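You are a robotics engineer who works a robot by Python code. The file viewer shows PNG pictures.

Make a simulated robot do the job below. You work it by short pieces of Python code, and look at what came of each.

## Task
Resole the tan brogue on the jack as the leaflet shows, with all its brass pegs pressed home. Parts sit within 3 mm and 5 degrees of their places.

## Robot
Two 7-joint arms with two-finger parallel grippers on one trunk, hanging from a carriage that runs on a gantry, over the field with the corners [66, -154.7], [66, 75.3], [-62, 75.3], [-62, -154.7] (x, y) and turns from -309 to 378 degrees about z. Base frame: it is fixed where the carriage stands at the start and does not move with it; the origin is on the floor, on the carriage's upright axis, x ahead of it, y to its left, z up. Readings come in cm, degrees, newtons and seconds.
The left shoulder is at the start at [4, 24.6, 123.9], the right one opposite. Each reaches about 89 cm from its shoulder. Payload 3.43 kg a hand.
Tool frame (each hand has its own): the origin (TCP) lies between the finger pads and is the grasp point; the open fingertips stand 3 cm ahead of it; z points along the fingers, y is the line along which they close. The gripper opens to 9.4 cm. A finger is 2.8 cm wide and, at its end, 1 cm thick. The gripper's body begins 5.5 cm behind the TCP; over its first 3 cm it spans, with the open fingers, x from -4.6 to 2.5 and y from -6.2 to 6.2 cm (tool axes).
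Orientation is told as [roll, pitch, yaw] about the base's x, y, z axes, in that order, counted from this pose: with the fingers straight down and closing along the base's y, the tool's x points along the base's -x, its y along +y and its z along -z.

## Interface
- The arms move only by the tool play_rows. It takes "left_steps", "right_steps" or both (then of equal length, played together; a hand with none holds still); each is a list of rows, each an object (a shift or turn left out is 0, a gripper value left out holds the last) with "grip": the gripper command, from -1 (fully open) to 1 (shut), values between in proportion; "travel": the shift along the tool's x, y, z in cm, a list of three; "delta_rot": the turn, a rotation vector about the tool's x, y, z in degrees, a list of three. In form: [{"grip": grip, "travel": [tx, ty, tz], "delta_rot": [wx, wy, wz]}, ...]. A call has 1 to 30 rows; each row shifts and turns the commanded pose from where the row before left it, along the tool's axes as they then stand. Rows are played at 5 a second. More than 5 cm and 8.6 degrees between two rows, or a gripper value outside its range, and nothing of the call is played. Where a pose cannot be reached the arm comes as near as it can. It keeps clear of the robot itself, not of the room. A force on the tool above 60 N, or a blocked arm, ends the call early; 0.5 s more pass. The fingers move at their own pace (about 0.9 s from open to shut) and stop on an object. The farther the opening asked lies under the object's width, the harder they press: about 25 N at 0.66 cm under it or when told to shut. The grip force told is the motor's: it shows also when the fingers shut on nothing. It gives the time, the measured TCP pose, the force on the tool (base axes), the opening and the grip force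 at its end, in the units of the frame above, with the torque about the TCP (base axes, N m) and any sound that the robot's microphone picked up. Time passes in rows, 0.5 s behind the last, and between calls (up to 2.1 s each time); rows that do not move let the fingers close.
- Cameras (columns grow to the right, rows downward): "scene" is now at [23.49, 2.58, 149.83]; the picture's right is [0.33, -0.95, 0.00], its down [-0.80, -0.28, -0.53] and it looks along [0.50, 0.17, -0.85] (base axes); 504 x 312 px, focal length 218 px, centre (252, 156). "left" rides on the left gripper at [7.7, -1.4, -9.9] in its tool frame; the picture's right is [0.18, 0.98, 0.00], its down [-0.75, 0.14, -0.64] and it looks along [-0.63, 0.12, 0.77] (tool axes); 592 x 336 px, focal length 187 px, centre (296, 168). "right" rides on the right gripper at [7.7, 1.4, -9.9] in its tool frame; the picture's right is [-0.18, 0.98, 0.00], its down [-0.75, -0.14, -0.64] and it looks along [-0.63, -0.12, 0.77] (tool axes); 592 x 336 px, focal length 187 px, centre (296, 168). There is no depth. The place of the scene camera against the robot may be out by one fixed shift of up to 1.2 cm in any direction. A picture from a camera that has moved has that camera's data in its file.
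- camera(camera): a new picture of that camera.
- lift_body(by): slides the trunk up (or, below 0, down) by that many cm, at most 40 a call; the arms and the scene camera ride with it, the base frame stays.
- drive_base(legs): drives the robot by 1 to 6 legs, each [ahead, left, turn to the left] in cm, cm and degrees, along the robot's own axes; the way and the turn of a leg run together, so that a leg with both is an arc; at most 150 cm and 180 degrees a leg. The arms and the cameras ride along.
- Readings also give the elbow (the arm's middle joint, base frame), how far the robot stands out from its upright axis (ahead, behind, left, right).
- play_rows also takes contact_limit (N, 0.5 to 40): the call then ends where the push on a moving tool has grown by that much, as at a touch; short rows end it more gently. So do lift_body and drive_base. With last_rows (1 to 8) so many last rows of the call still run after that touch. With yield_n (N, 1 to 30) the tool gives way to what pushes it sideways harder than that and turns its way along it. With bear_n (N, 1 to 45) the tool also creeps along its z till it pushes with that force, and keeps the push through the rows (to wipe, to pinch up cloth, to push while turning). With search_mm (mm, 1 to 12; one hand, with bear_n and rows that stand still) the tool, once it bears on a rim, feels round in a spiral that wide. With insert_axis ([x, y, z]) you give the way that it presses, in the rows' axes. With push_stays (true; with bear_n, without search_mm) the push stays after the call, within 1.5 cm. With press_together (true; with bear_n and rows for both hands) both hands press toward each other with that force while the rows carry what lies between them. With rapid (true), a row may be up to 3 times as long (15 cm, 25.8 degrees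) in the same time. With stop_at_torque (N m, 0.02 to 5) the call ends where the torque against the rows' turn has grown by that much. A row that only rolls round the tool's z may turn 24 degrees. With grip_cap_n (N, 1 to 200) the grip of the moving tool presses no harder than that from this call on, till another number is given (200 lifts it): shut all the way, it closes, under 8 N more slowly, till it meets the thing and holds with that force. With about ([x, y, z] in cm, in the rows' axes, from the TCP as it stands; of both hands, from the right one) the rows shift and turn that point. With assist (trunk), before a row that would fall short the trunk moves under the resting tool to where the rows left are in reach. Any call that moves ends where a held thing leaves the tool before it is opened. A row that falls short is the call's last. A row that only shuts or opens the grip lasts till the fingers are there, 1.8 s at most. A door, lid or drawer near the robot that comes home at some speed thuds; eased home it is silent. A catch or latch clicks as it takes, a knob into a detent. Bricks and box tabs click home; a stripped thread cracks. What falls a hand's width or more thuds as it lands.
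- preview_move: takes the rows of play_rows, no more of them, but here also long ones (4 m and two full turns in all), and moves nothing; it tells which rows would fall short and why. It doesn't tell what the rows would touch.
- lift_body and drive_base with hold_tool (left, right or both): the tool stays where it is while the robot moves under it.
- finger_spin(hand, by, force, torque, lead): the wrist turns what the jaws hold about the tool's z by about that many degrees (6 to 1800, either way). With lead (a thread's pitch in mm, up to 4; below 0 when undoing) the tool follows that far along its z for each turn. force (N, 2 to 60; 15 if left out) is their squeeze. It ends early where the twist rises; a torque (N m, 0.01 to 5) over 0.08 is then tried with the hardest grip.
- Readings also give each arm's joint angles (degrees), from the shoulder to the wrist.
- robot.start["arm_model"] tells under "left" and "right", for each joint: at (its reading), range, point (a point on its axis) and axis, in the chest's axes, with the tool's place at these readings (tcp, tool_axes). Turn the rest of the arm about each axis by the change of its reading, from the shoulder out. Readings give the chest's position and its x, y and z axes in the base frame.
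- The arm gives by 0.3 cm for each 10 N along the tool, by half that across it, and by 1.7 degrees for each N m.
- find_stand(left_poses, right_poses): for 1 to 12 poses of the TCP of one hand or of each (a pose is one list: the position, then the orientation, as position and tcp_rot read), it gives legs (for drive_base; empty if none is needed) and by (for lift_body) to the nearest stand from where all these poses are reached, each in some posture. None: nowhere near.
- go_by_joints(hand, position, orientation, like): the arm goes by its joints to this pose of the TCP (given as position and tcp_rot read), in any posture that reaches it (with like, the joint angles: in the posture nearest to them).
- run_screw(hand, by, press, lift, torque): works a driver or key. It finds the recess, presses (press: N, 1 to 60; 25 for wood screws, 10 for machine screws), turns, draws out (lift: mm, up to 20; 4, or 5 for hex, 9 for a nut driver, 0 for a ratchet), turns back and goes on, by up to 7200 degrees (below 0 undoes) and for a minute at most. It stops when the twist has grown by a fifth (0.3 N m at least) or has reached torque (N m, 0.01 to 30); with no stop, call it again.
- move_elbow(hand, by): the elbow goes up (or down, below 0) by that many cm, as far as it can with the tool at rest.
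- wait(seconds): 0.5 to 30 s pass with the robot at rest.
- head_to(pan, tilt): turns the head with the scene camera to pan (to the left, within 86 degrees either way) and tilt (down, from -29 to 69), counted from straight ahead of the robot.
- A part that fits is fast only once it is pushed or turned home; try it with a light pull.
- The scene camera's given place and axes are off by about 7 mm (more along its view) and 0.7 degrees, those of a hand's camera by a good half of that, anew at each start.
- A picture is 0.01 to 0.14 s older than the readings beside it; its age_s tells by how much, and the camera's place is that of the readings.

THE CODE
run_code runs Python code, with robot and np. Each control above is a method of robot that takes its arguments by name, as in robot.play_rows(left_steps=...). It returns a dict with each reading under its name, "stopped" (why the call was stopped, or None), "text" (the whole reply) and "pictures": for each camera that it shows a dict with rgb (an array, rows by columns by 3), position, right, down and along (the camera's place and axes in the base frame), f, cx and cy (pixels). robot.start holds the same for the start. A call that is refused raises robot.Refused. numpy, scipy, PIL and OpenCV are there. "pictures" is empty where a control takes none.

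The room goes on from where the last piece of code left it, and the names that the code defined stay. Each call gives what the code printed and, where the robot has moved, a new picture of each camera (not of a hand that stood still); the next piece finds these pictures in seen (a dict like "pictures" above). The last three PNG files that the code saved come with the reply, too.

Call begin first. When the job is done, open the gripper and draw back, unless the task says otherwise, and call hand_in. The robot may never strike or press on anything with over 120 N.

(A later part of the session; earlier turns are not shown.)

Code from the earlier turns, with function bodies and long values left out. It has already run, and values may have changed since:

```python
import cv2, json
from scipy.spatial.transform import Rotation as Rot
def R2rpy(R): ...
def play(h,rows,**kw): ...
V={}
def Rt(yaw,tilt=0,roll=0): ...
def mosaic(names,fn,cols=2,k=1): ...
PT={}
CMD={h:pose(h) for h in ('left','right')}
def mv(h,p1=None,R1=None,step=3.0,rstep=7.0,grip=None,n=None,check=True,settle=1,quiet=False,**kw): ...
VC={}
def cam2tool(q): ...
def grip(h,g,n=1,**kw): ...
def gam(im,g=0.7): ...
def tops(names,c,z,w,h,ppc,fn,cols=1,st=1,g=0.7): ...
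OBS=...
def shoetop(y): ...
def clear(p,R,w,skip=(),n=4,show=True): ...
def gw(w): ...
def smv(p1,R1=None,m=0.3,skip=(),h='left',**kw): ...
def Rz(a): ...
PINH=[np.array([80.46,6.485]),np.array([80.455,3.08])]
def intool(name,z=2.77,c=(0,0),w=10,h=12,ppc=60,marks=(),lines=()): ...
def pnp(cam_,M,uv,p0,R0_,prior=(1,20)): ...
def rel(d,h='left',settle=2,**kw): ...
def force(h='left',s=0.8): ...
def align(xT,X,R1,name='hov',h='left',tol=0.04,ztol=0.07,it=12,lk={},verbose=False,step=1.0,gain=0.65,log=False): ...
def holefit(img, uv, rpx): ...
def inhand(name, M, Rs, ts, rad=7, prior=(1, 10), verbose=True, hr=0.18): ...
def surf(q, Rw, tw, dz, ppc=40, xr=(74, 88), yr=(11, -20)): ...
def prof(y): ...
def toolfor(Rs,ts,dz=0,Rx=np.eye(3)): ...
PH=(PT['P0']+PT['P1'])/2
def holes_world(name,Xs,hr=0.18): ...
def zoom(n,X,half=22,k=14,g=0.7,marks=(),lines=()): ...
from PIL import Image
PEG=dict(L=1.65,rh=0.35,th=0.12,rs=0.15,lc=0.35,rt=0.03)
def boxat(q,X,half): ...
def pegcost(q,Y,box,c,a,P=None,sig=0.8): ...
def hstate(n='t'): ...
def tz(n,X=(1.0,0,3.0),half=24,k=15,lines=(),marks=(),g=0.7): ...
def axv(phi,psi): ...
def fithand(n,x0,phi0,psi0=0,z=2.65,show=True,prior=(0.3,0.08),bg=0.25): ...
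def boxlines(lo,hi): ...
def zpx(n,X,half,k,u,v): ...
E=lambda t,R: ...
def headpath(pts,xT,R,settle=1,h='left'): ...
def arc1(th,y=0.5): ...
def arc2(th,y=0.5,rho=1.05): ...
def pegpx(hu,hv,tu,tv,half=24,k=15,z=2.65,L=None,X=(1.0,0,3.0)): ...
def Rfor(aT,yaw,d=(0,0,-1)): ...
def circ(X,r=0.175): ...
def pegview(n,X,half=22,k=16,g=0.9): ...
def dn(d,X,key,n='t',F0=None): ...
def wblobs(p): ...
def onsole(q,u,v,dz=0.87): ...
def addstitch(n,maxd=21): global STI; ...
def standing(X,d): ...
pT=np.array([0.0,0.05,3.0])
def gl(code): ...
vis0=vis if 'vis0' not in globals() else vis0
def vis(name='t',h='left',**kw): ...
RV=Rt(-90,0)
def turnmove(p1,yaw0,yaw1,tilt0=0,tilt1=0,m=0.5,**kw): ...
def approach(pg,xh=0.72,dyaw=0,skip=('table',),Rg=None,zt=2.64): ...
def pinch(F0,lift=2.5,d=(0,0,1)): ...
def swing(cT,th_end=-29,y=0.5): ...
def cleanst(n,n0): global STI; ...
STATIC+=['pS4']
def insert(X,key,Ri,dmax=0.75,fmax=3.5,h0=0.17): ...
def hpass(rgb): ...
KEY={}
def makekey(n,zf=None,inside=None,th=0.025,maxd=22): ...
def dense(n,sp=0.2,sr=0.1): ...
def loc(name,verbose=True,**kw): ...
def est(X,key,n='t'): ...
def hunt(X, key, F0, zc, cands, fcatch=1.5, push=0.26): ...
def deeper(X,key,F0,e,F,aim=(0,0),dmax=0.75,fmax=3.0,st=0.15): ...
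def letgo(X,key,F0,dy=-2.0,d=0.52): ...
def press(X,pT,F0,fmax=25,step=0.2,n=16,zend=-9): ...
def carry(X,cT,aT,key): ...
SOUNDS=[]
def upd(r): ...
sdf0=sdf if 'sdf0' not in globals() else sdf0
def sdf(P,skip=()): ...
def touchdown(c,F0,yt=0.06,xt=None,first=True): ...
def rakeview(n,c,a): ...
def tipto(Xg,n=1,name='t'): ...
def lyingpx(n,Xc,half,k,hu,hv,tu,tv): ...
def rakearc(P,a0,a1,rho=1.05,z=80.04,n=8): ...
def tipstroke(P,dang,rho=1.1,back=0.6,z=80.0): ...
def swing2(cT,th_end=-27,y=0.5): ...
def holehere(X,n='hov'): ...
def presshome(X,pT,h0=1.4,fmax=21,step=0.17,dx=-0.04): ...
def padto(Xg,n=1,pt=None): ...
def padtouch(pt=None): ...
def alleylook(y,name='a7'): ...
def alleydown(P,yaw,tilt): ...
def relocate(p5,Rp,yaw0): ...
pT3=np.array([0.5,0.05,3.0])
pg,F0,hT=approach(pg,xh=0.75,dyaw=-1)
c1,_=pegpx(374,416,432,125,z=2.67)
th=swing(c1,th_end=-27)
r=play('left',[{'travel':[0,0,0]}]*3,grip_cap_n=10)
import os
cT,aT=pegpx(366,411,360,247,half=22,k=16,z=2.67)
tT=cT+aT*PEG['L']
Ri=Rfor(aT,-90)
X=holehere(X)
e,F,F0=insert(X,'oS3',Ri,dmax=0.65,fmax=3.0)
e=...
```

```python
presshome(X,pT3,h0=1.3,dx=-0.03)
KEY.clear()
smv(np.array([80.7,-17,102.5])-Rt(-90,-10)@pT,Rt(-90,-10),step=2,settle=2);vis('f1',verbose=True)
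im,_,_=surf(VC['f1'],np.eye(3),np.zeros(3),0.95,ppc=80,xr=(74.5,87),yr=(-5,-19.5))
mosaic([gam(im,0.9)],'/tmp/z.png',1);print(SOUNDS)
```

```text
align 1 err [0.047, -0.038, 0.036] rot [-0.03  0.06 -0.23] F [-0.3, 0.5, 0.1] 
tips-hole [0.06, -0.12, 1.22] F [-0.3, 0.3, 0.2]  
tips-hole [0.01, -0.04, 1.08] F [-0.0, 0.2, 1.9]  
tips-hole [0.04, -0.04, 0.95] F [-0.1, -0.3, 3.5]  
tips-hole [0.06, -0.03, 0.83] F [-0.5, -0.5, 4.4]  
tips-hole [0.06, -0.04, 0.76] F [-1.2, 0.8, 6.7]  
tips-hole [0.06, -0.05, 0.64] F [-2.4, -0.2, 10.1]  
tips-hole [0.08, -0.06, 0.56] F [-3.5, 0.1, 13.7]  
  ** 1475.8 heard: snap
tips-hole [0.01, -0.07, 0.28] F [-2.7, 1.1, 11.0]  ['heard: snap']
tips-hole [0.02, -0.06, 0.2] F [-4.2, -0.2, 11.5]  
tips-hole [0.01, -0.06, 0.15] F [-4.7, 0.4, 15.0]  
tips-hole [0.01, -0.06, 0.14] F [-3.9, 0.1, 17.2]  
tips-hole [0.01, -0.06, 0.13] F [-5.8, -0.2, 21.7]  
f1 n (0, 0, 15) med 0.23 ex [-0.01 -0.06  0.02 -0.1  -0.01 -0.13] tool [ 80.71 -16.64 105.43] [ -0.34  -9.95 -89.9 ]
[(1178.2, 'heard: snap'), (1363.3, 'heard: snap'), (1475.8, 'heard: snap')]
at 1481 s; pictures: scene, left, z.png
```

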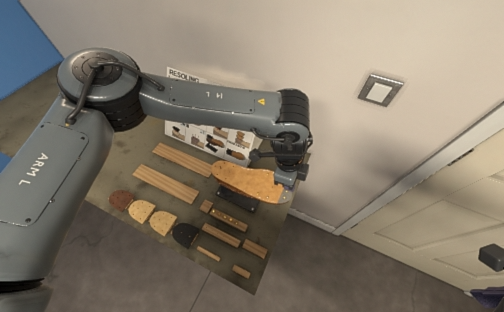

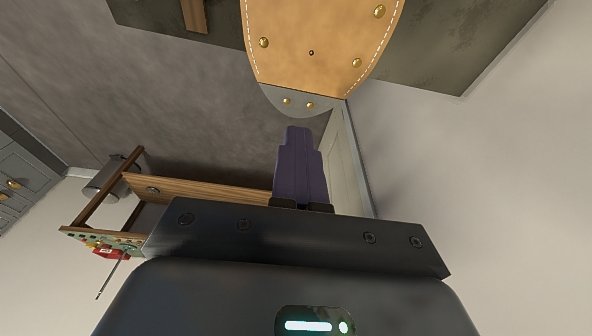

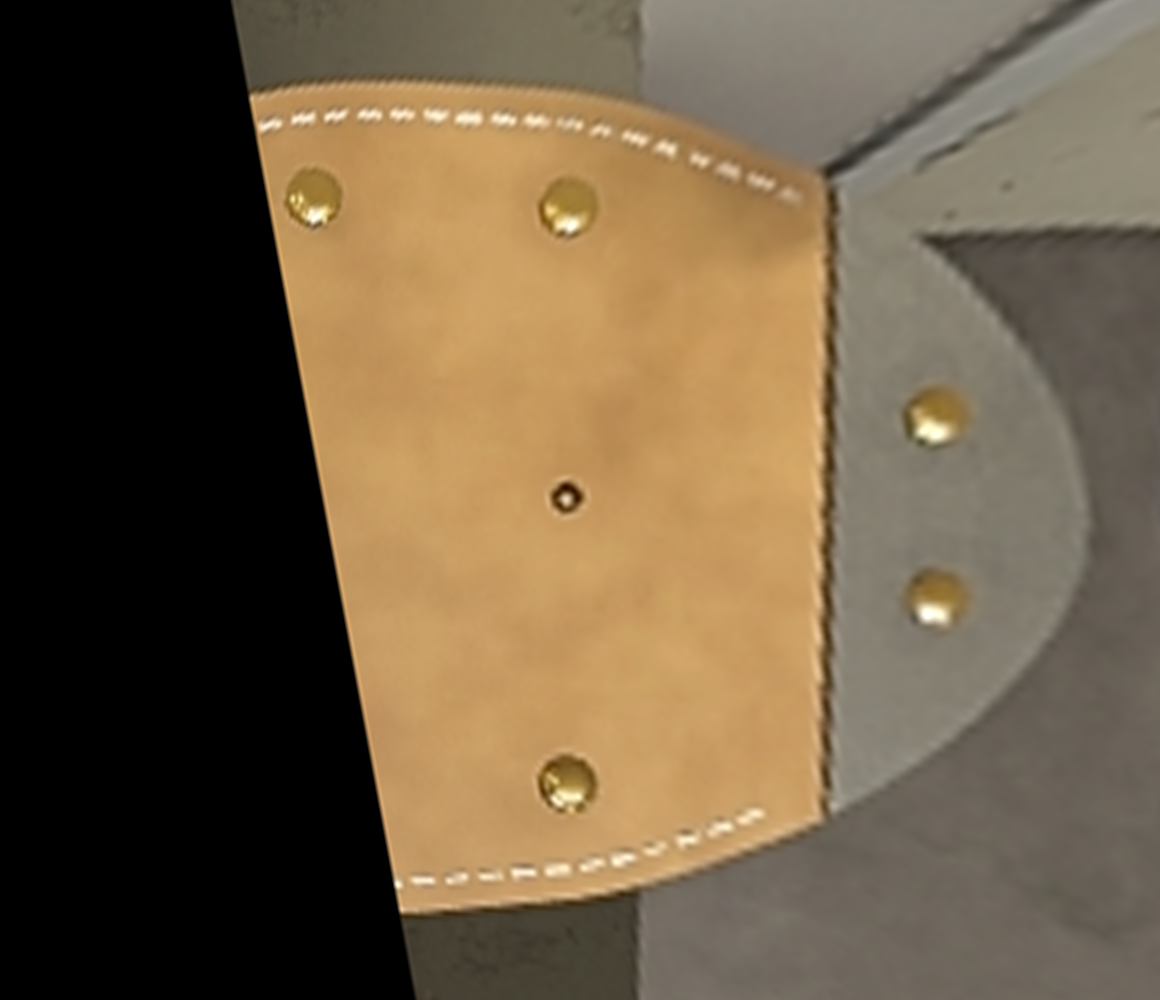

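```python
for k_ in ['dk','ta','tb','bk']: print(k_,[PT[k_+str(i)].round(2).tolist() for i in range(7)])
print(PINH if 'PINH' in globals() else None,PH,[PT['oH%d'%i].round(2).tolist() for i in range(5)])
smv([72,0,107],Rt(-90,0),step=3.5)
grip('left',-1,grip_cap_n=200)
smv([60,25,100],Rt(-90,0),step=3.5)
smv([58.5,36,88],Rt(-90,0),step=3,settle=3);vis('d1',verbose=True)
smv([58.5,38.5,87],Rt(-90,-30),step=3,settle=3);vis('d2',verbose=True)
tops(['d1','d2'],[58.5,39],81.35,12,10,65,'/tmp/z.png',cols=2,g=0.55)
```

```text
dk [[58.5, 43.39, 81.42], [60.96, 41.08, 81.37], [58.5, 41.09, 81.38], [56.05, 41.08, 81.38], [61.11, 37.69, 81.3], [58.51, 37.7, 81.29], [55.9, 37.68, 81.28]]
ta [[58.51, 33.58, 81.3], [60.96, 31.29, 81.3], [58.51, 31.29, 81.31], [56.06, 31.29, 81.29], [61.11, 27.89, 81.31], [58.51, 27.89, 81.31], [55.9, 27.89, 81.28]]
tb [[58.52, 23.78, 81.31], [60.96, 21.48, 81.3], [58.52, 21.48, 81.31], [56.07, 21.48, 81.29], [61.12, 18.08, 81.31], [58.52, 18.08, 81.31], [55.92, 18.08, 81.3]]
bk [[58.52, 13.97, 81.43], [60.98, 11.69, 81.44], [58.53, 11.68, 81.41], [56.08, 11.68, 81.42], [61.13, 8.28, 81.43], [58.53, 8.29, 81.44], [55.93, 8.29, 81.44]]
[array([80.46,  6.49]), array([80.45,  3.08])] [80.46  4.78 95.06] [[80.45, 8.77, 95.82], [82.89, 6.48, 95.87], [78.0, 6.47, 95.88], [83.03, 3.07, 95.96], [77.84, 3.07, 95.96]]
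d1 n (15, 38, 0) med 0.05 ex [-0.08 -0.05 -0.03  0.02  0.02 -0.02] tool [58.26 36.17 88.3 ] [ -0.22   0.13 -89.69]
d2 n (14, 65, 0) med 0.06 ex [-0.13  0.    0.03  0.04  0.07  0.03] tool [58.55 38.51 87.01] [ -0.08 -29.8  -89.72]
at 1490 s; pictures: scene, left, z.png
```

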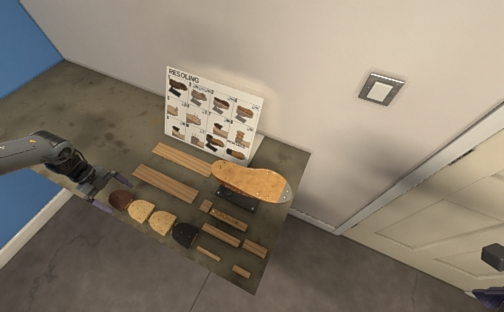

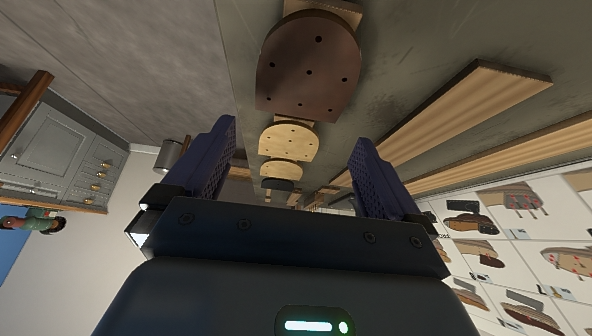

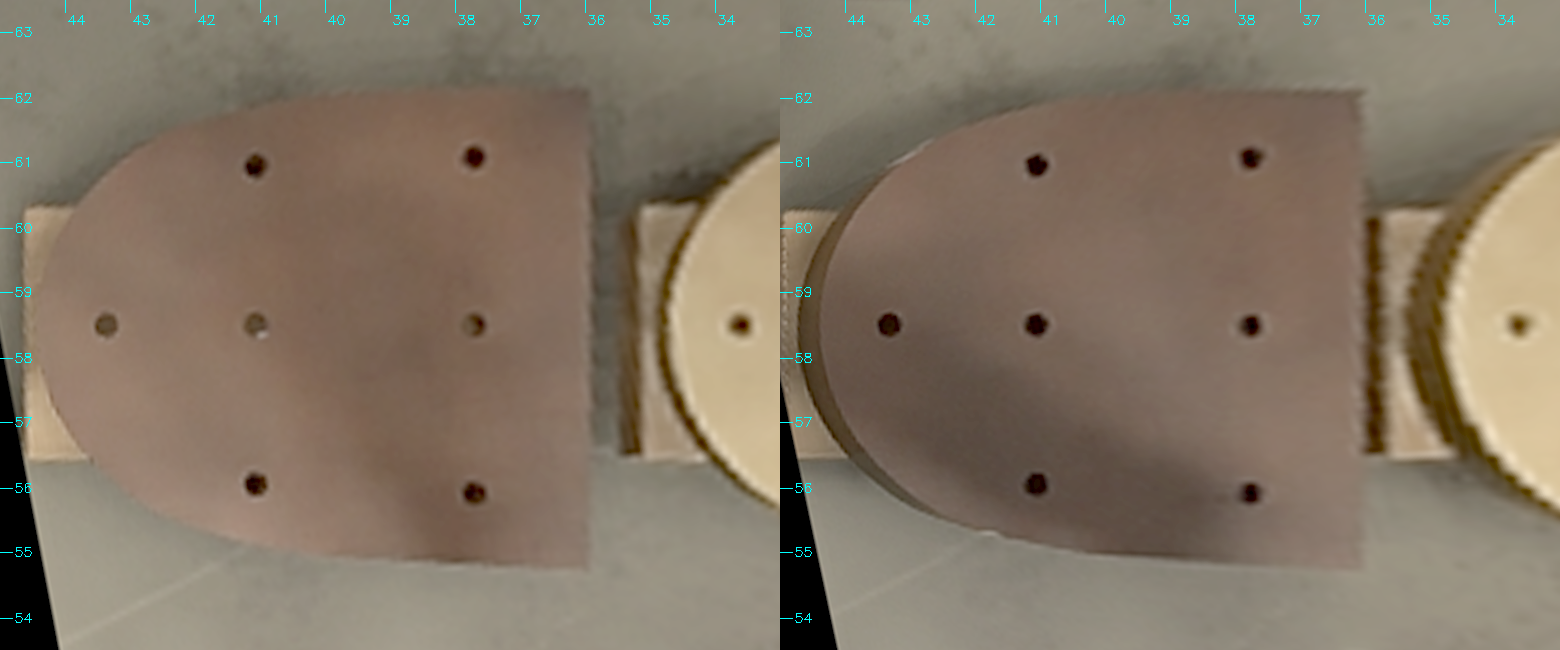

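```python
def liftdown(k_,ztip=80.88):
    P1_=PT[k_+'5'];G_=np.array([P1_[0]-0.04,P1_[1]+1.15,ztip]);gT=np.array([0,0.05,3.0])
    grip('left',gw(8.6),grip_cap_n=200)
    smv(G_+[0,0,2.5]-RV@gT,RV,step=2.5,settle=2,skip=('lifts',));vis('t')
    print(clear(G_-RV@gT,RV,8.7,skip=('lifts','table'),show=False)[:3])
    align(gT,G_+[0,0,0.9],RV,tol=0.12,ztol=0.12,it=3)
    t,R=align(gT,G_,RV,tol=0.07,ztol=0.05,it=6,log=True)
    return G_,gT
G_,gT=liftdown('dk')
t,R=cam2tool(VC['hov'])
mosaic([intool('hov',z=2.55,c=(1,0),w=12,h=11,ppc=70,marks=[R.T@(PT['dk%d'%i]-t) for i in range(7)])],'/tmp/z.png',1)
```

```text
[(4.48, 'fingers', 'out'), (9.25, 'body', 'out'), (15.47, 'cam', 'out')]
align 1 err [0.038, -0.059, -0.065] rot [-0.09 -0.21  0.12] F [0.7, -0.6, 0.6] 
align 3 err [0.055, -0.013, 0.015] rot [-0.06 -0.21  0.1 ] F [-0.1, -0.1, -0.7] [[-0.06, 0.04, -0.08], [-0.05, -0.07, -0.0], [0.06, -0.01, 0.01]]
at 1495 s; pictures: scene, left, z.png
```

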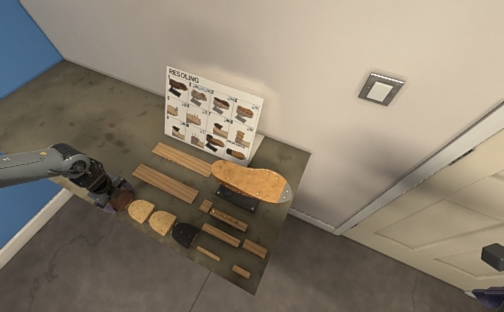

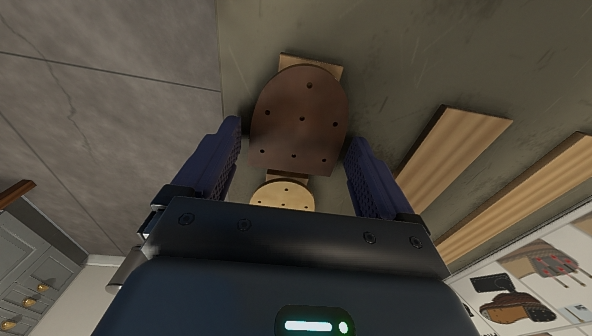

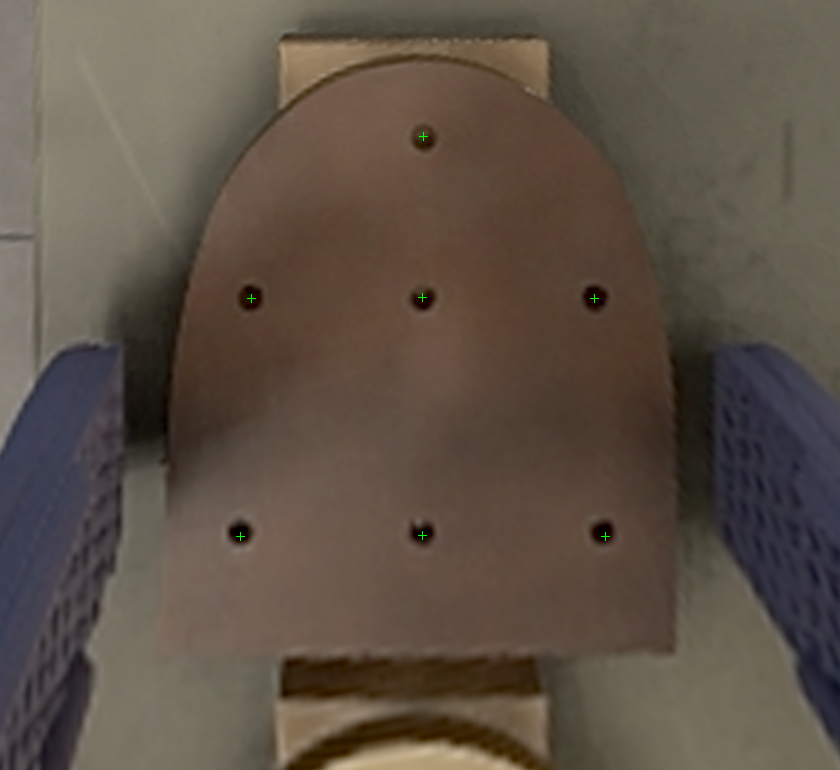

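```python
import inspect
vis('t0',verbose=True)
F0=force(s=0.5)
r=grip('left',gw(7.8));print(r['left_grip_width'],r['left_grasp_force'])
r=grip('left',gw(6.5));print(r['left_grip_width'],r['left_grasp_force'],force(s=0.5)-F0)
for i in range(7): STATIC.remove('dk%d'%i)
t,R=vis('t1',verbose=True)
def liftM(k_):
    # final-frame hole points of lift k_ top face, with z as on the rest + offset
    P=np.array([PT[k_+str(i)] for i in range(7)])
    return P
P=liftM('dk')
print('holes in tool',((P-t)@R).round(2))
r=rel([0,0,0.6],n=2);print(r['stopped'],r['left_grip_width'],force(s=0.5)-F0)
r=rel([0,0,2.5],n=3);print(r['stopped'],r['left_grip_width'],force(s=0.5)-F0)
t2,R2=vis('t2',verbose=True)
mosaic([gam(V['t1']['rgb']),gam(V['t2']['rgb'])],'/tmp/z.png',1)
```

```text
t0 n (8, 22, 0) med 0.07 ex [-0.07 -0.01  0.06 -0.04 -0.    0.01] tool [58.46 38.84 83.89] [  0.21  -0.06 -89.9 ]
7.77 0.1
7.3 20.7 [ 0.58 -0.04  0.1 ]
t1 n (1, 20, 0) med 0.07 ex [-0.03 -0.06  0.07 -0.07  0.01 -0.01] tool [58.49 38.86 83.87] [ -0.27  -0.3  -89.92]
holes in tool [[ 4.55  0.03  2.44]
 [ 2.24  2.48  2.49]
 [ 2.25  0.03  2.48]
 [ 2.24 -2.42  2.5 ]
 [-1.16  2.63  2.56]
 [-1.14  0.03  2.59]
 [-1.16 -2.58  2.61]]
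None 7.3 [ 0.03  0.16 -0.29]
None 7.3 [0.27 0.09 0.19]
t2 n (5, 30, 0) med 0.05 ex [-0.01 -0.05  0.   -0.01  0.08 -0.02] tool [58.5  38.94 86.95] [ -0.25  -0.33 -89.93]
at 1500 s; pictures: scene, left, z.png
```

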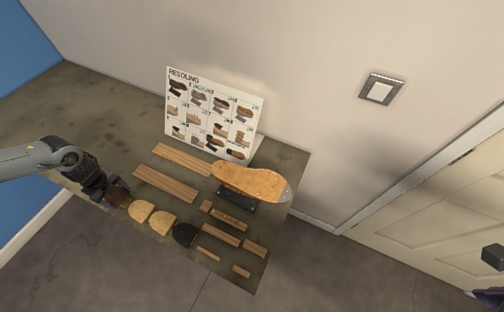

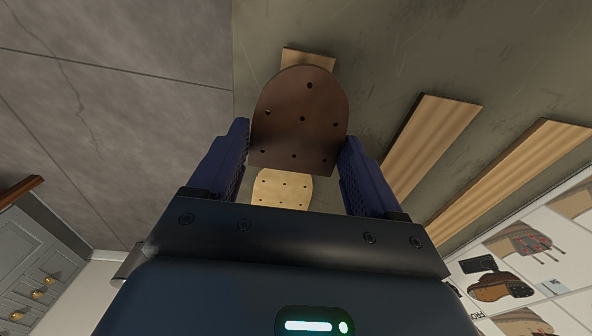

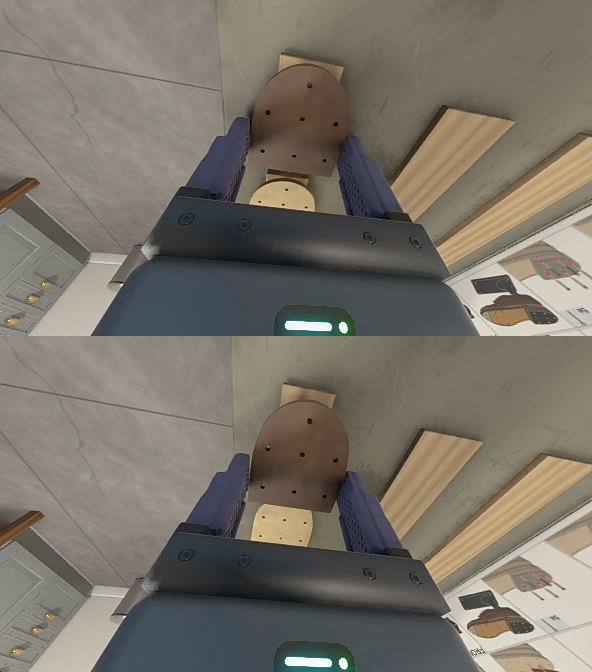

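```python
HXY=np.array([[80.455,8.785],[82.905,6.485],[80.455,6.485],[78.005,6.485],[83.055,3.085],[80.455,3.085],[77.855,3.085]])
def liftMf(z): return np.c_[HXY,np.full(7,z)]
M=liftMf(96.45)
Rnom=RV.T
Rs=RV.T.copy();ts=np.array([2.25,0.03,2.48])-Rs@M[2]
for n in ('t1','t2'):
    Rs,ts=inhand(n,M,Rs,ts,prior=(1,10));print((M@Rs.T+ts).round(2))
print(toolfor(Rs,ts), R2rpy(toolfor(Rs,ts)[1]))
im=intool('t2',z=2.55,c=(1.5,0),w=10,h=10,ppc=70,marks=[m for m in M@Rs.T+ts])
cv2.imwrite('/tmp/z.png',im[...,::-1])
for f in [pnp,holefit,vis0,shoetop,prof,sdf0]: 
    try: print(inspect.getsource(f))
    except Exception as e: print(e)
```

```text
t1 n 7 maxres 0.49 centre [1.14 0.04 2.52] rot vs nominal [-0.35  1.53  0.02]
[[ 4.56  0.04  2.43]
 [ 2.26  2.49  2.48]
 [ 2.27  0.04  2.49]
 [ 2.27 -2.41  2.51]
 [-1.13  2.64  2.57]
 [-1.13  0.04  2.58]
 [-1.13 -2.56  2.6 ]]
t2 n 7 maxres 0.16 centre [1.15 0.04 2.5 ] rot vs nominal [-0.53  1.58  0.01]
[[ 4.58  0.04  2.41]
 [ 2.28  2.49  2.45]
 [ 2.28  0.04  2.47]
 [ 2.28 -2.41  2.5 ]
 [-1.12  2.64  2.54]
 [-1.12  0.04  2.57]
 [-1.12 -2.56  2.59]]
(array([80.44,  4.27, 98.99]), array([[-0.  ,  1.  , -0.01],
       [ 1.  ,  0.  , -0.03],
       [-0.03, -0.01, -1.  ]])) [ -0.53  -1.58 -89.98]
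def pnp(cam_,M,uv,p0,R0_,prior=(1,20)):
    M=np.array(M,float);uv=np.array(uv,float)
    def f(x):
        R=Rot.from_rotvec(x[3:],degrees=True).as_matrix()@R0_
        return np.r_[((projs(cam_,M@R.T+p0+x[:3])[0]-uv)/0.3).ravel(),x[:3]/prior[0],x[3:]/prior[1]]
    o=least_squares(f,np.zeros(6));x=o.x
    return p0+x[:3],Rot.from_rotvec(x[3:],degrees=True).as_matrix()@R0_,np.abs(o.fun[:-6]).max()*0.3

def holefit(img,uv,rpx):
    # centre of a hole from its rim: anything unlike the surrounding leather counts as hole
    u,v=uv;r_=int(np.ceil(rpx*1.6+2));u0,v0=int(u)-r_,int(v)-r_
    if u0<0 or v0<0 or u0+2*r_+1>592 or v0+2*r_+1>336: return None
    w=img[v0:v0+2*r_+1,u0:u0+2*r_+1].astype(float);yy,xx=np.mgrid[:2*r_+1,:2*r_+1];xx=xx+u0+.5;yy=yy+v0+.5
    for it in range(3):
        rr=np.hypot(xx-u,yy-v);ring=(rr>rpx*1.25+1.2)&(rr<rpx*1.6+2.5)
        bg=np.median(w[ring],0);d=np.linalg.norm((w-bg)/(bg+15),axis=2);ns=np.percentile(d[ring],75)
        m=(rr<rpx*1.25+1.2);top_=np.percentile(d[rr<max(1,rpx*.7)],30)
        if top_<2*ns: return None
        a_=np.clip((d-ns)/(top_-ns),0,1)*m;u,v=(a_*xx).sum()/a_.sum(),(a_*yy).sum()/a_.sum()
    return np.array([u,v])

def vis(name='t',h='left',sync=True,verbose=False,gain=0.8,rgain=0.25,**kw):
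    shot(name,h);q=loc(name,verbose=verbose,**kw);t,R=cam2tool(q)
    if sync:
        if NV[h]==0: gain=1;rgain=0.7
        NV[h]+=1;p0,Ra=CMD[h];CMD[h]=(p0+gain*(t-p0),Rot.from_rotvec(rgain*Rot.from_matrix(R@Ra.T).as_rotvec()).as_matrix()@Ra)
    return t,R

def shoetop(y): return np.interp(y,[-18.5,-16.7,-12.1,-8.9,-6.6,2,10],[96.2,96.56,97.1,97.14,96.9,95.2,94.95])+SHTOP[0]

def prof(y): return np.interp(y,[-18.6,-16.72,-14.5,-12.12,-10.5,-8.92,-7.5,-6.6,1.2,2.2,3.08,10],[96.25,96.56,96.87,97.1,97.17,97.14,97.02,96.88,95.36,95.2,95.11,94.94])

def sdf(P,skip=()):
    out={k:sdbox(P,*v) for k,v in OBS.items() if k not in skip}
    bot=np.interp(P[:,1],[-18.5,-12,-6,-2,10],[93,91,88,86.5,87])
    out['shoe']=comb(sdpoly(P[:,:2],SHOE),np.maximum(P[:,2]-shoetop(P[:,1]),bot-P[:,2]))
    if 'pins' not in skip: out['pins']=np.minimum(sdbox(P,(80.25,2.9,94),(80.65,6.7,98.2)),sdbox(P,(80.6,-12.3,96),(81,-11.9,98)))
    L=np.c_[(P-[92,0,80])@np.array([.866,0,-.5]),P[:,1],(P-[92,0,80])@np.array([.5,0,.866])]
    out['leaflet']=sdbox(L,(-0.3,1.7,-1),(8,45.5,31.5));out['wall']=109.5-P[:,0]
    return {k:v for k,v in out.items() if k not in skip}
at 1500 s; pictures: z.png
```

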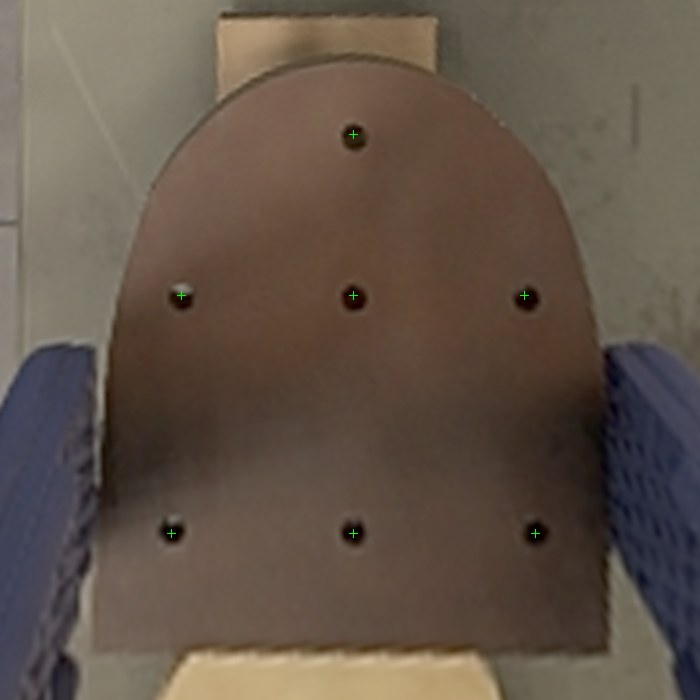

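```python
pF,RF=toolfor(Rs,ts)
smv([60,37,96],step=3,skip=('lifts',))
smv([70,15,104.5],RF,step=3)
smv(pF+[0,-5.5,3.2],RF,step=2,settle=3)
t,R=vis('t',verbose=True)
print(t-CMD['left'][0])
Rs,ts=inhand('t',M,Rs,ts,prior=(.3,3))
for k,w in zip(['oH0','oH1','oH2','oH3','oH4'],holes_world('t',[PT[k] for k in ['oH0','oH1','oH2','oH3','oH4']])): print(k,None if w is None else (w-PT[k]).round(3))
pinl=[[np.array([x,y,95.9]),np.array([x,y,98.0])] for x,y in [(80.455,6.485),(80.455,3.085)]]
mosaic([zoom('t',[80.455,5.5,96.5],half=45,k=8,g=0.9,lines=l)[0] for l in((),pinl)],'/tmp/z.png',2)
```

```text
left t 1503.9 pos [70.19, 14.55, 104.4] rot [-0.6, -1.4, -89.9] F [-0.1, 1.0, 0.4] T [0.01, -0.02, -0.07] w 7.3 g 21.1 stop None
    cmd [ 70.   15.  104.5] meas-cmd [ 0.19 -0.45 -0.1 ] rot err 0.21 q [99.3, 68.0, -109.0, 114.7, -78.5, 0.2, 46.0]
t n (9, 31, 15) med 0.12 ex [-0.06 -0.06  0.02  0.03 -0.11  0.04] tool [ 80.36  -1.26 102.11] [ -0.48  -1.38 -89.83]
[-0.02 -0.01 -0.02]
t n 7 maxres 0.29 centre [1.14 0.04 2.52] rot vs nominal [-0.49  1.34 -0.03]
oH0 None
oH1 [-0.01 -0.01  0.  ]
oH2 [-0.01 -0.01  0.  ]
oH3 [0.02 0.01 0.  ]
oH4 [ 0.   -0.01  0.  ]
at 1507 s; pictures: scene, left, z.png
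```

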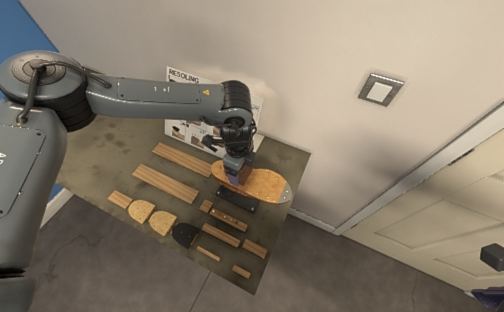

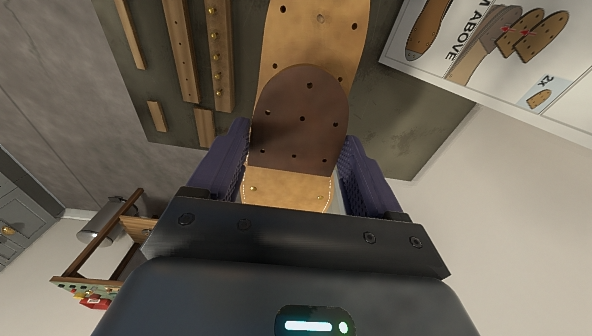

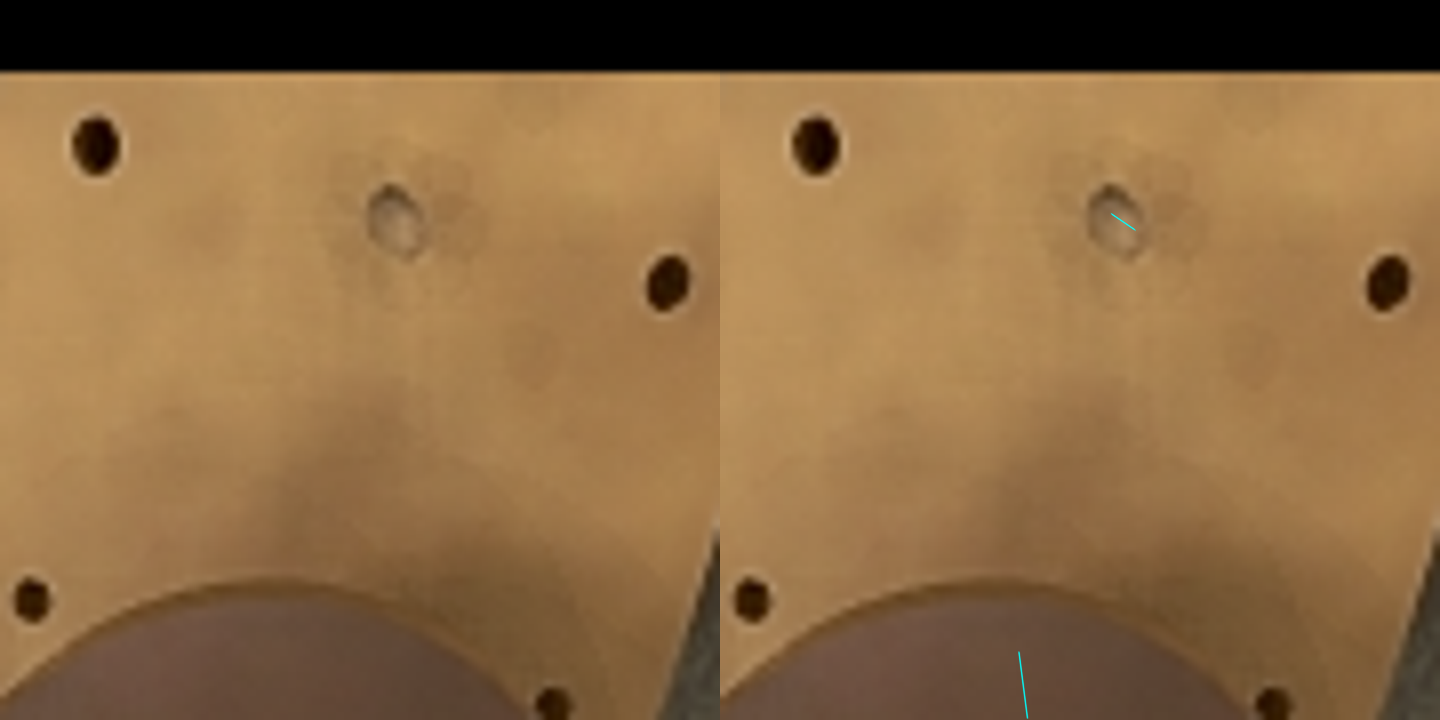

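```python
for k in ['oH0','oH1','oH2','oH3','oH4']: STATIC.remove(k)
def liftstate(name='t',verbose=True,upd_=True):
    global Rs,ts
    if upd_:
        try: Rs,ts=inhand(name,M,Rs,ts,rad=3,prior=(.3,3),verbose=False)
        except Exception as e: print('inhand fail',e)
    t,R=cam2tool(VC[name]);Pw=(M@Rs.T+ts)@R.T+t;E=Pw-M;rot=Rot.from_matrix(R@Rs).as_rotvec(degrees=True)
    if verbose: print('pin0',E[2].round(3).tolist(),'pin1',E[5].round(3).tolist(),'rot',rot.round(2).tolist(),'n',VC[name]['n'],'inhand',(Rs@M[[2,5]].mean(0)+ts).round(2).tolist(),Rot.from_matrix(Rs@Rnom.T).as_rotvec(degrees=True).round(1).tolist())
    return E,rot
pF,RF=toolfor(Rs,ts)
smv(pF+[0,0,3.2],RF,step=1.5,settle=3)
t,R=vis('t',verbose=True);E,rot=liftstate()
pF,RF=toolfor(Rs,ts);cM=M[[2,5]].mean(0)
t,R=align(Rs@cM+ts,cM+[0,0,2.45],RF,tol=0.04,ztol=0.08,it=8,log=True)
E,rot=liftstate('hov')
```

```text
t n (8, 45, 4) med 0.08 ex [ 0.01  0.04  0.11 -0.02 -0.08 -0.02] tool [ 80.53   4.18 102.16] [ -0.54  -1.44 -89.85]
pin0 [0.088, -0.094, 3.164] pin1 [0.098, -0.094, 3.176] rot [-0.2, 0.04, 0.18] n (8, 45, 4) inhand [0.57, 0.04, 2.53] [-0.5, 1.2, -0.0]
align 4 err [-0.036, -0.026, -0.056] rot [-0.17  0.01  0.18] F [0.5, -0.4, -0.1] [[-0.03, -0.02, -0.04], [-0.01, -0.11, 0.07], [-0.02, -0.12, -0.03], [-0.04, -0.03, -0.06]]
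pin0 [-0.047, -0.015, 2.431] pin1 [-0.032, -0.014, 2.414] rot [0.29, 0.39, 0.25] n (8, 44, 5) inhand [0.58, 0.04, 2.5] [-0.1, 1.7, -0.1]
at 1510 s; pictures: scene, left
```

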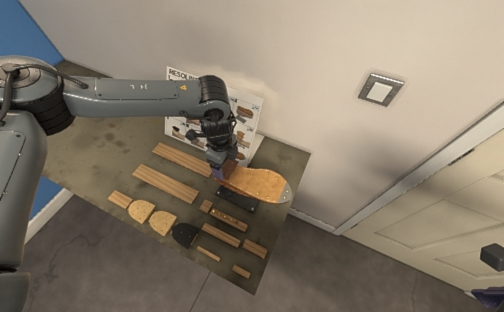

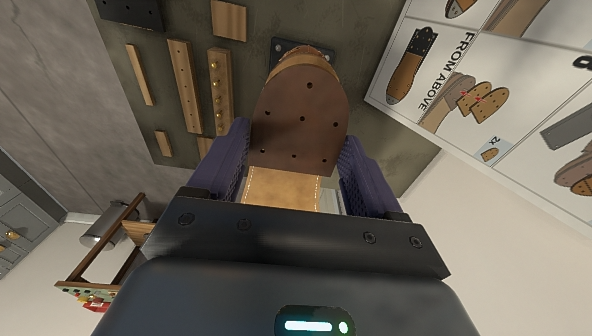

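```python
def liftstep(dz,E,g=0.6,yawfix=0,name='t'):
    e=E[[2,5]].mean(0);p0,Ra=CMD['left'];cM=M[[2,5]].mean(0)
    c=p0+Ra@(Rs@cM+ts);Q=Rz(yawfix);p1=c+Q@(p0-c)+[-g*e[0],-g*e[1],-dz]
    r=mv('left',p1,Q@Ra,n=1,quiet=True,check=False,settle=3);vis(name,sync=False)
    E,rot=liftstate(name);F=np.array(r.get('left_mean force',r['left_wrist_force']))-F0
    print('     F',F.round(1).tolist(),'w',r['left_grip_width'],r['stopped'] or '')
    return E,rot,F
F0=force(s=0.6)
E,rot,F=liftstep(0.18,E,yawfix=-0.15)
if np.abs(E[[2,5],:2]).max()>0.06: E,rot,F=liftstep(0.0,E)
mosaic([intool('t',z=2.52,c=(1.0,0),w=8,h=8,ppc=80)],'/tmp/z.png',1)
```

```text
pin0 [0.032, 0.023, 2.304] pin1 [0.015, 0.023, 2.299] rot [0.08, 0.14, -0.3] n (9, 43, 9) inhand [0.58, 0.04, 2.51] [-0.3, 1.5, -0.1]
     F [-0.2, 0.0, -0.2] w 7.3
at 1512 s; pictures: scene, z.png
```

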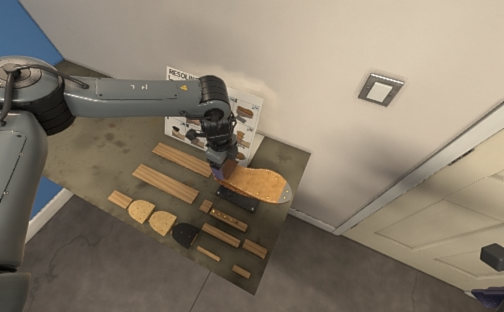

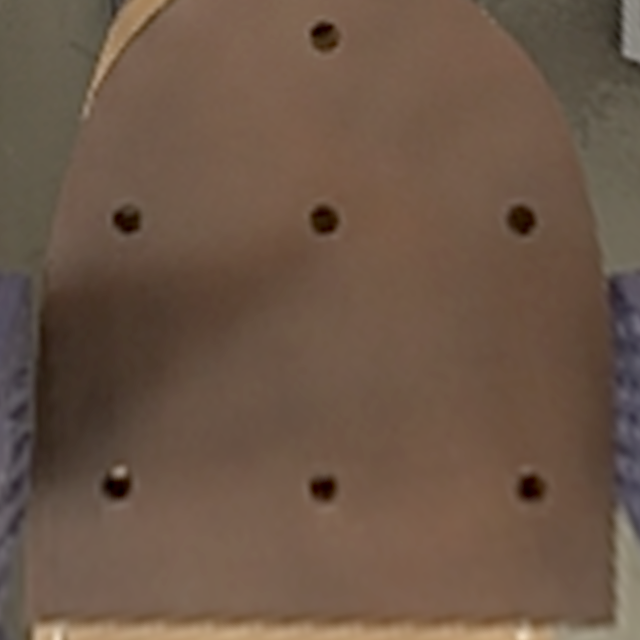

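```python
ims=[]
for dz in (0.45,0.3,0.3):
    E,rot,F=liftstep(dz,E,g=0.5);ims.append(intool('t',z=2.52,c=(1.0,0),w=8,h=8,ppc=55))
    if F[2]>3 or np.linalg.norm(F[:2])>3: break
mosaic(ims,'/tmp/z.png',3)
```

```text
pin0 [-0.037, 0.023, 1.856] pin1 [-0.057, 0.023, 1.835] rot [0.36, -0.03, -0.35] n (9, 42, 8) inhand [0.58, 0.04, 2.51] [-0.5, 1.8, -0.0]
     F [-0.2, 0.3, 0.2] w 7.3 
pin0 [-0.037, 0.012, 1.557] pin1 [-0.056, 0.012, 1.53] rot [0.46, 0.03, -0.31] n (9, 42, 9) inhand [0.57, 0.04, 2.5] [-0.5, 1.9, -0.1]
     F [0.1, 0.1, -0.4] w 7.3 
pin0 [-0.036, 0.021, 1.364] pin1 [-0.046, 0.021, 1.3] rot [1.08, -0.02, -0.17] n (9, 42, 6) inhand [0.58, 0.03, 2.48] [-0.6, 2.5, -0.1]
     F [-1.9, -0.4, 0.3] w 7.3
at 1514 s; pictures: scene, left, z.png
```

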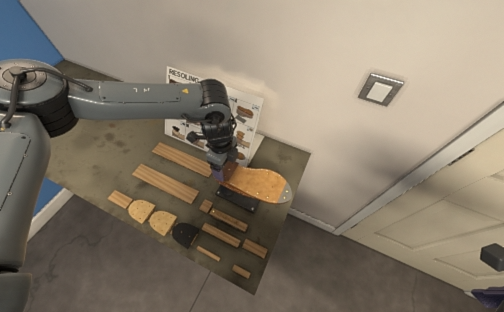

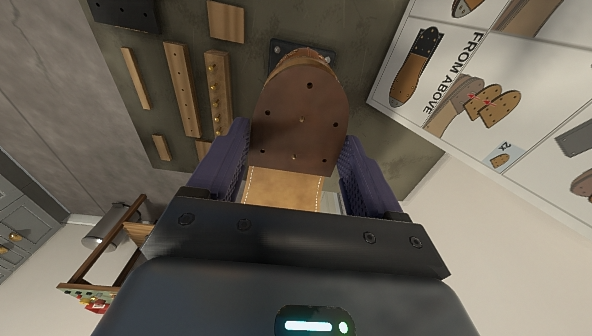

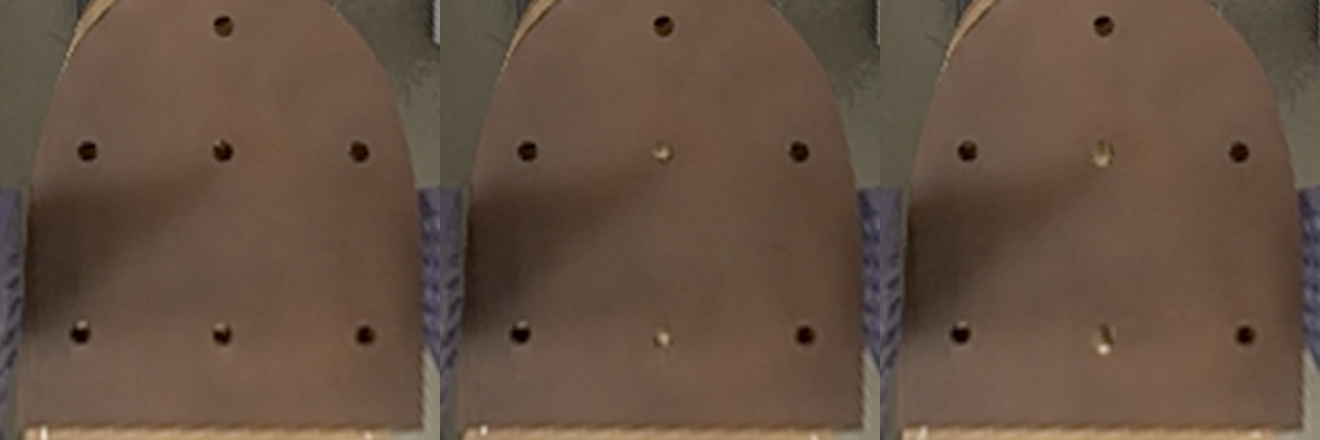

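```python
SUB=[0,1,3,4,6]
def liftstate(name='t',verbose=True,upd_=True,sub=None):
    global Rs,ts
    if upd_:
        try: Rs,ts=inhand(name,M if sub is None else M[sub],Rs,ts,rad=3,prior=(.3,3),verbose=False)
        except Exception as e: print('inhand fail',e)
    t,R=cam2tool(VC[name]);Pw=(M@Rs.T+ts)@R.T+t;E=Pw-M;rot=Rot.from_matrix(R@Rs).as_rotvec(degrees=True)
    if verbose: print('pin0',E[2].round(3).tolist(),'pin1',E[5].round(3).tolist(),'rot',rot.round(2).tolist(),'n',VC[name]['n'],'inhand',(Rs@M[[2,5]].mean(0)+ts).round(2).tolist(),Rot.from_matrix(Rs@Rnom.T).as_rotvec(degrees=True).round(1).tolist())
    return E,rot
def slidestep(dz,F,name='t',k=0.02):
    d=np.r_[np.clip(k*F[:2],-.08,.08),-dz]
    r=rel(d,n=1,settle=3);vis(name,sync=False)
    E,rot=liftstate(name,sub=SUB);F=np.array(r.get('left_mean force',r['left_wrist_force']))-F0
    print('     F',F.round(1).tolist(),'w',r['left_grip_width'],r['stopped'] or '')
    return E,rot,F
for i in range(8):
    h=E[[2,5],2].mean()
    if h<0.03: break
    E,rot,F=slidestep(min(0.3,max(0.1,h-0.05)),F)
    if F[2]>3 or np.linalg.norm(F[:2])>5: break
mosaic([intool('t',z=2.52,c=(1.0,0),w=10,h=10,ppc=70)],'/tmp/z.png',1)
```

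```text
pin0 [-0.016, 0.03, 0.996] pin1 [-0.032, 0.03, 0.973] rot [0.39, 0.14, -0.26] n (9, 42, 5) inhand [0.57, 0.04, 2.52] [-0.5, 1.9, -0.0]
     F [-2.6, -0.7, 0.2] w 7.3 
pin0 [0.012, 0.016, 0.677] pin1 [-0.007, 0.016, 0.652] rot [0.43, 0.15, -0.33] n (9, 42, 4) inhand [0.57, 0.04, 2.52] [-0.4, 1.9, -0.0]
     F [-0.8, -0.1, -0.1] w 7.3 
pin0 [-0.036, 0.018, 0.374] pin1 [-0.058, 0.018, 0.362] rot [0.19, 0.11, -0.37] n (9, 41, 4) inhand [0.57, 0.04, 2.53] [-0.3, 1.8, -0.0]
     F [-0.0, -1.6, 0.4] w 7.3 
pin0 [-0.023, 0.023, 0.089] pin1 [-0.043, 0.023, 0.068] rot [0.35, 0.11, -0.34] n (9, 42, 3) inhand [0.57, 0.04, 2.52] [-0.3, 2.0, -0.0]
     F [0.7, -2.0, 0.4] w 7.3 
pin0 [-0.02, 0.023, -0.004] pin1 [-0.037, 0.023, -0.015] rot [0.19, 0.11, -0.29] n (9, 42, 4) inhand [0.57, 0.04, 2.53] [-0.3, 1.7, -0.1]
     F [-0.0, -0.2, 1.0] w 7.3
at 1519 s; pictures: scene, left, z.png
```

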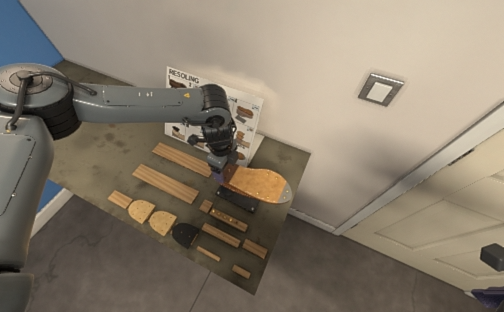

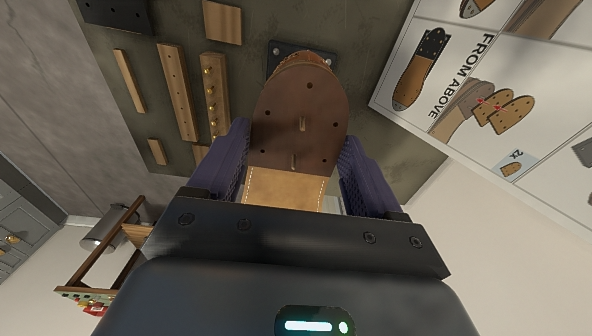

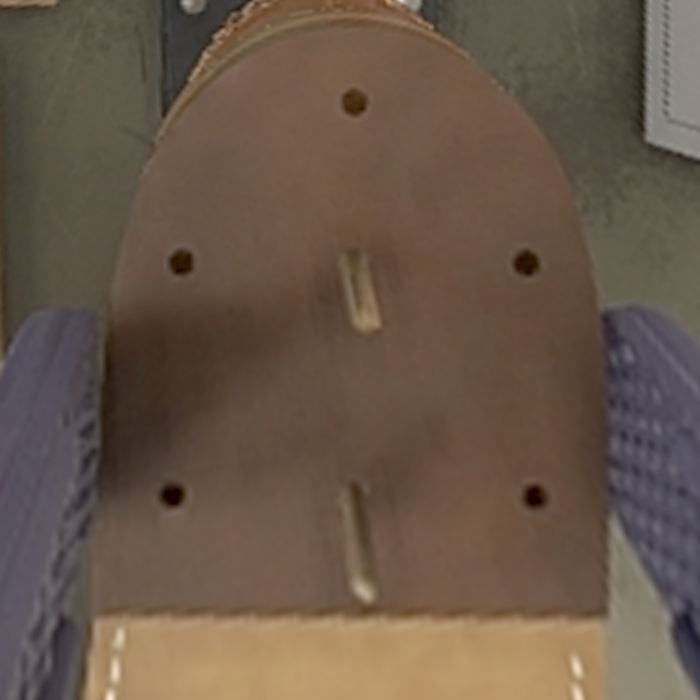

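```python
E,rot,F=slidestep(0.09,F)
if F[2]<2.5: E,rot,F=slidestep(0.08,F)
r=grip('left',gw(8.7));print(r['left_grip_width'],force(s=0.5)-F0)
vis('t0',sync=True)
r=rel([0,0,3.0],n=3);print(r['stopped'])
vis('t',verbose=True)
def checklift(ns,M):
    for n in ns:
        W=holes_world(n,M[SUB]);print(n,[None if w is None else (w-m)[:2].round(2).tolist() for w,m in zip(W,M[SUB])])
checklift(['t0','t'],M)
```

```text
pin0 [0.014, 0.026, -0.004] pin1 [-0.005, 0.026, -0.016] rot [0.2, 0.17, -0.32] n (9, 41, 2) inhand [0.57, 0.04, 2.52] [-0.3, 1.8, -0.1]
     F [-0.8, 0.0, 2.9] w 7.3 
8.68 [-0.3   0.69 -0.16]
None
t n (9, 41, 6) med 0.1 ex [-0.06 -0.12  0.02 -0.12 -0.08  0.03] tool [ 80.24   4.37 101.82] [ -0.66  -1.12 -90.37]
t0 [[0.03, 0.02], [0.02, 0.01], [0.02, 0.03], [-0.0, 0.04], [0.01, 0.03]]
t [[0.02, 0.02], [-0.0, 0.01], [0.0, 0.03], [-0.02, -0.01], [-0.02, 0.03]]
at 1522 s; pictures: scene, left
```

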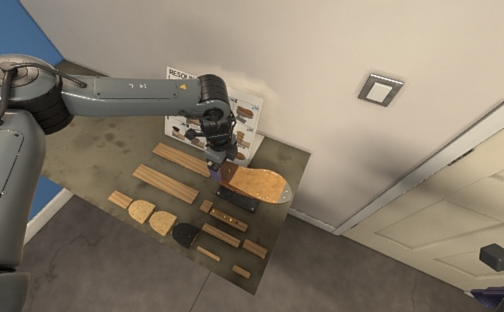

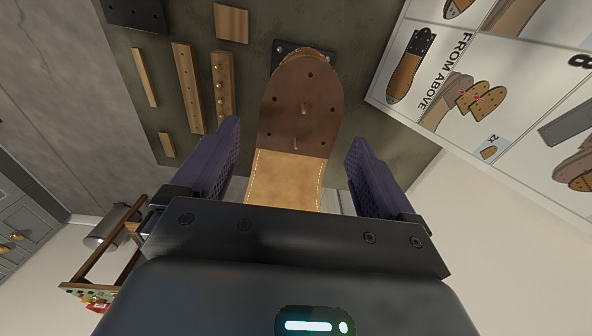

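```python
OBS['heel']=((76.75,1.3,95),(84.15,9.8,96.45))
smv([80.4,4.3,104],RV,step=2)
smv([68,20,101],RV,step=3)
smv([58.5,29,92],RV,step=3,settle=2)
vis('t',verbose=True)
for k_ in ('ta','tb','bk'):
    W=holes_world('t',[PT[k_+str(i)] for i in range(7)]);print(k_,[None if w is None else (w-PT[k_+str(i)])[:2].round(2).tolist() for i,w in enumerate(W)])
G_,gT=liftdown('ta')
```

```text
t n (15, 51, 0) med 0.05 ex [-0.02 -0.04 -0.05  0.02  0.06 -0.07] tool [58.63 28.88 91.92] [  0.1   -0.25 -89.92]
ta [[-0.01, 0.0], [-0.01, -0.0], [-0.0, 0.01], [-0.0, -0.01], [0.0, 0.01], [-0.01, -0.01], [0.01, -0.02]]
tb [[-0.0, -0.01], [0.01, -0.0], [-0.02, -0.01], [-0.01, -0.0], [-0.04, 0.05], [-0.02, 0.01], [0.03, -0.03]]
bk [[0.03, 0.05], [-0.05, 0.02], [0.0, -0.04], [0.0, 0.01], None, None, None]
[(4.48, 'fingers', 'out'), (9.24, 'body', 'out'), (15.37, 'cam', 'out')]
align 3 err [0.012, 0.077, -0.006] rot [-0.21 -0.07  0.11] F [0.0, 0.4, -0.2] 
align 3 err [0.026, -0.011, 0.044] rot [0.24 0.11 0.08] F [0.5, 0.1, 0.3] [[0.1, 0.02, 0.04], [0.09, 0.09, 0.02], [0.03, -0.01, 0.04]]
at 1533 s; pictures: scene, left
```

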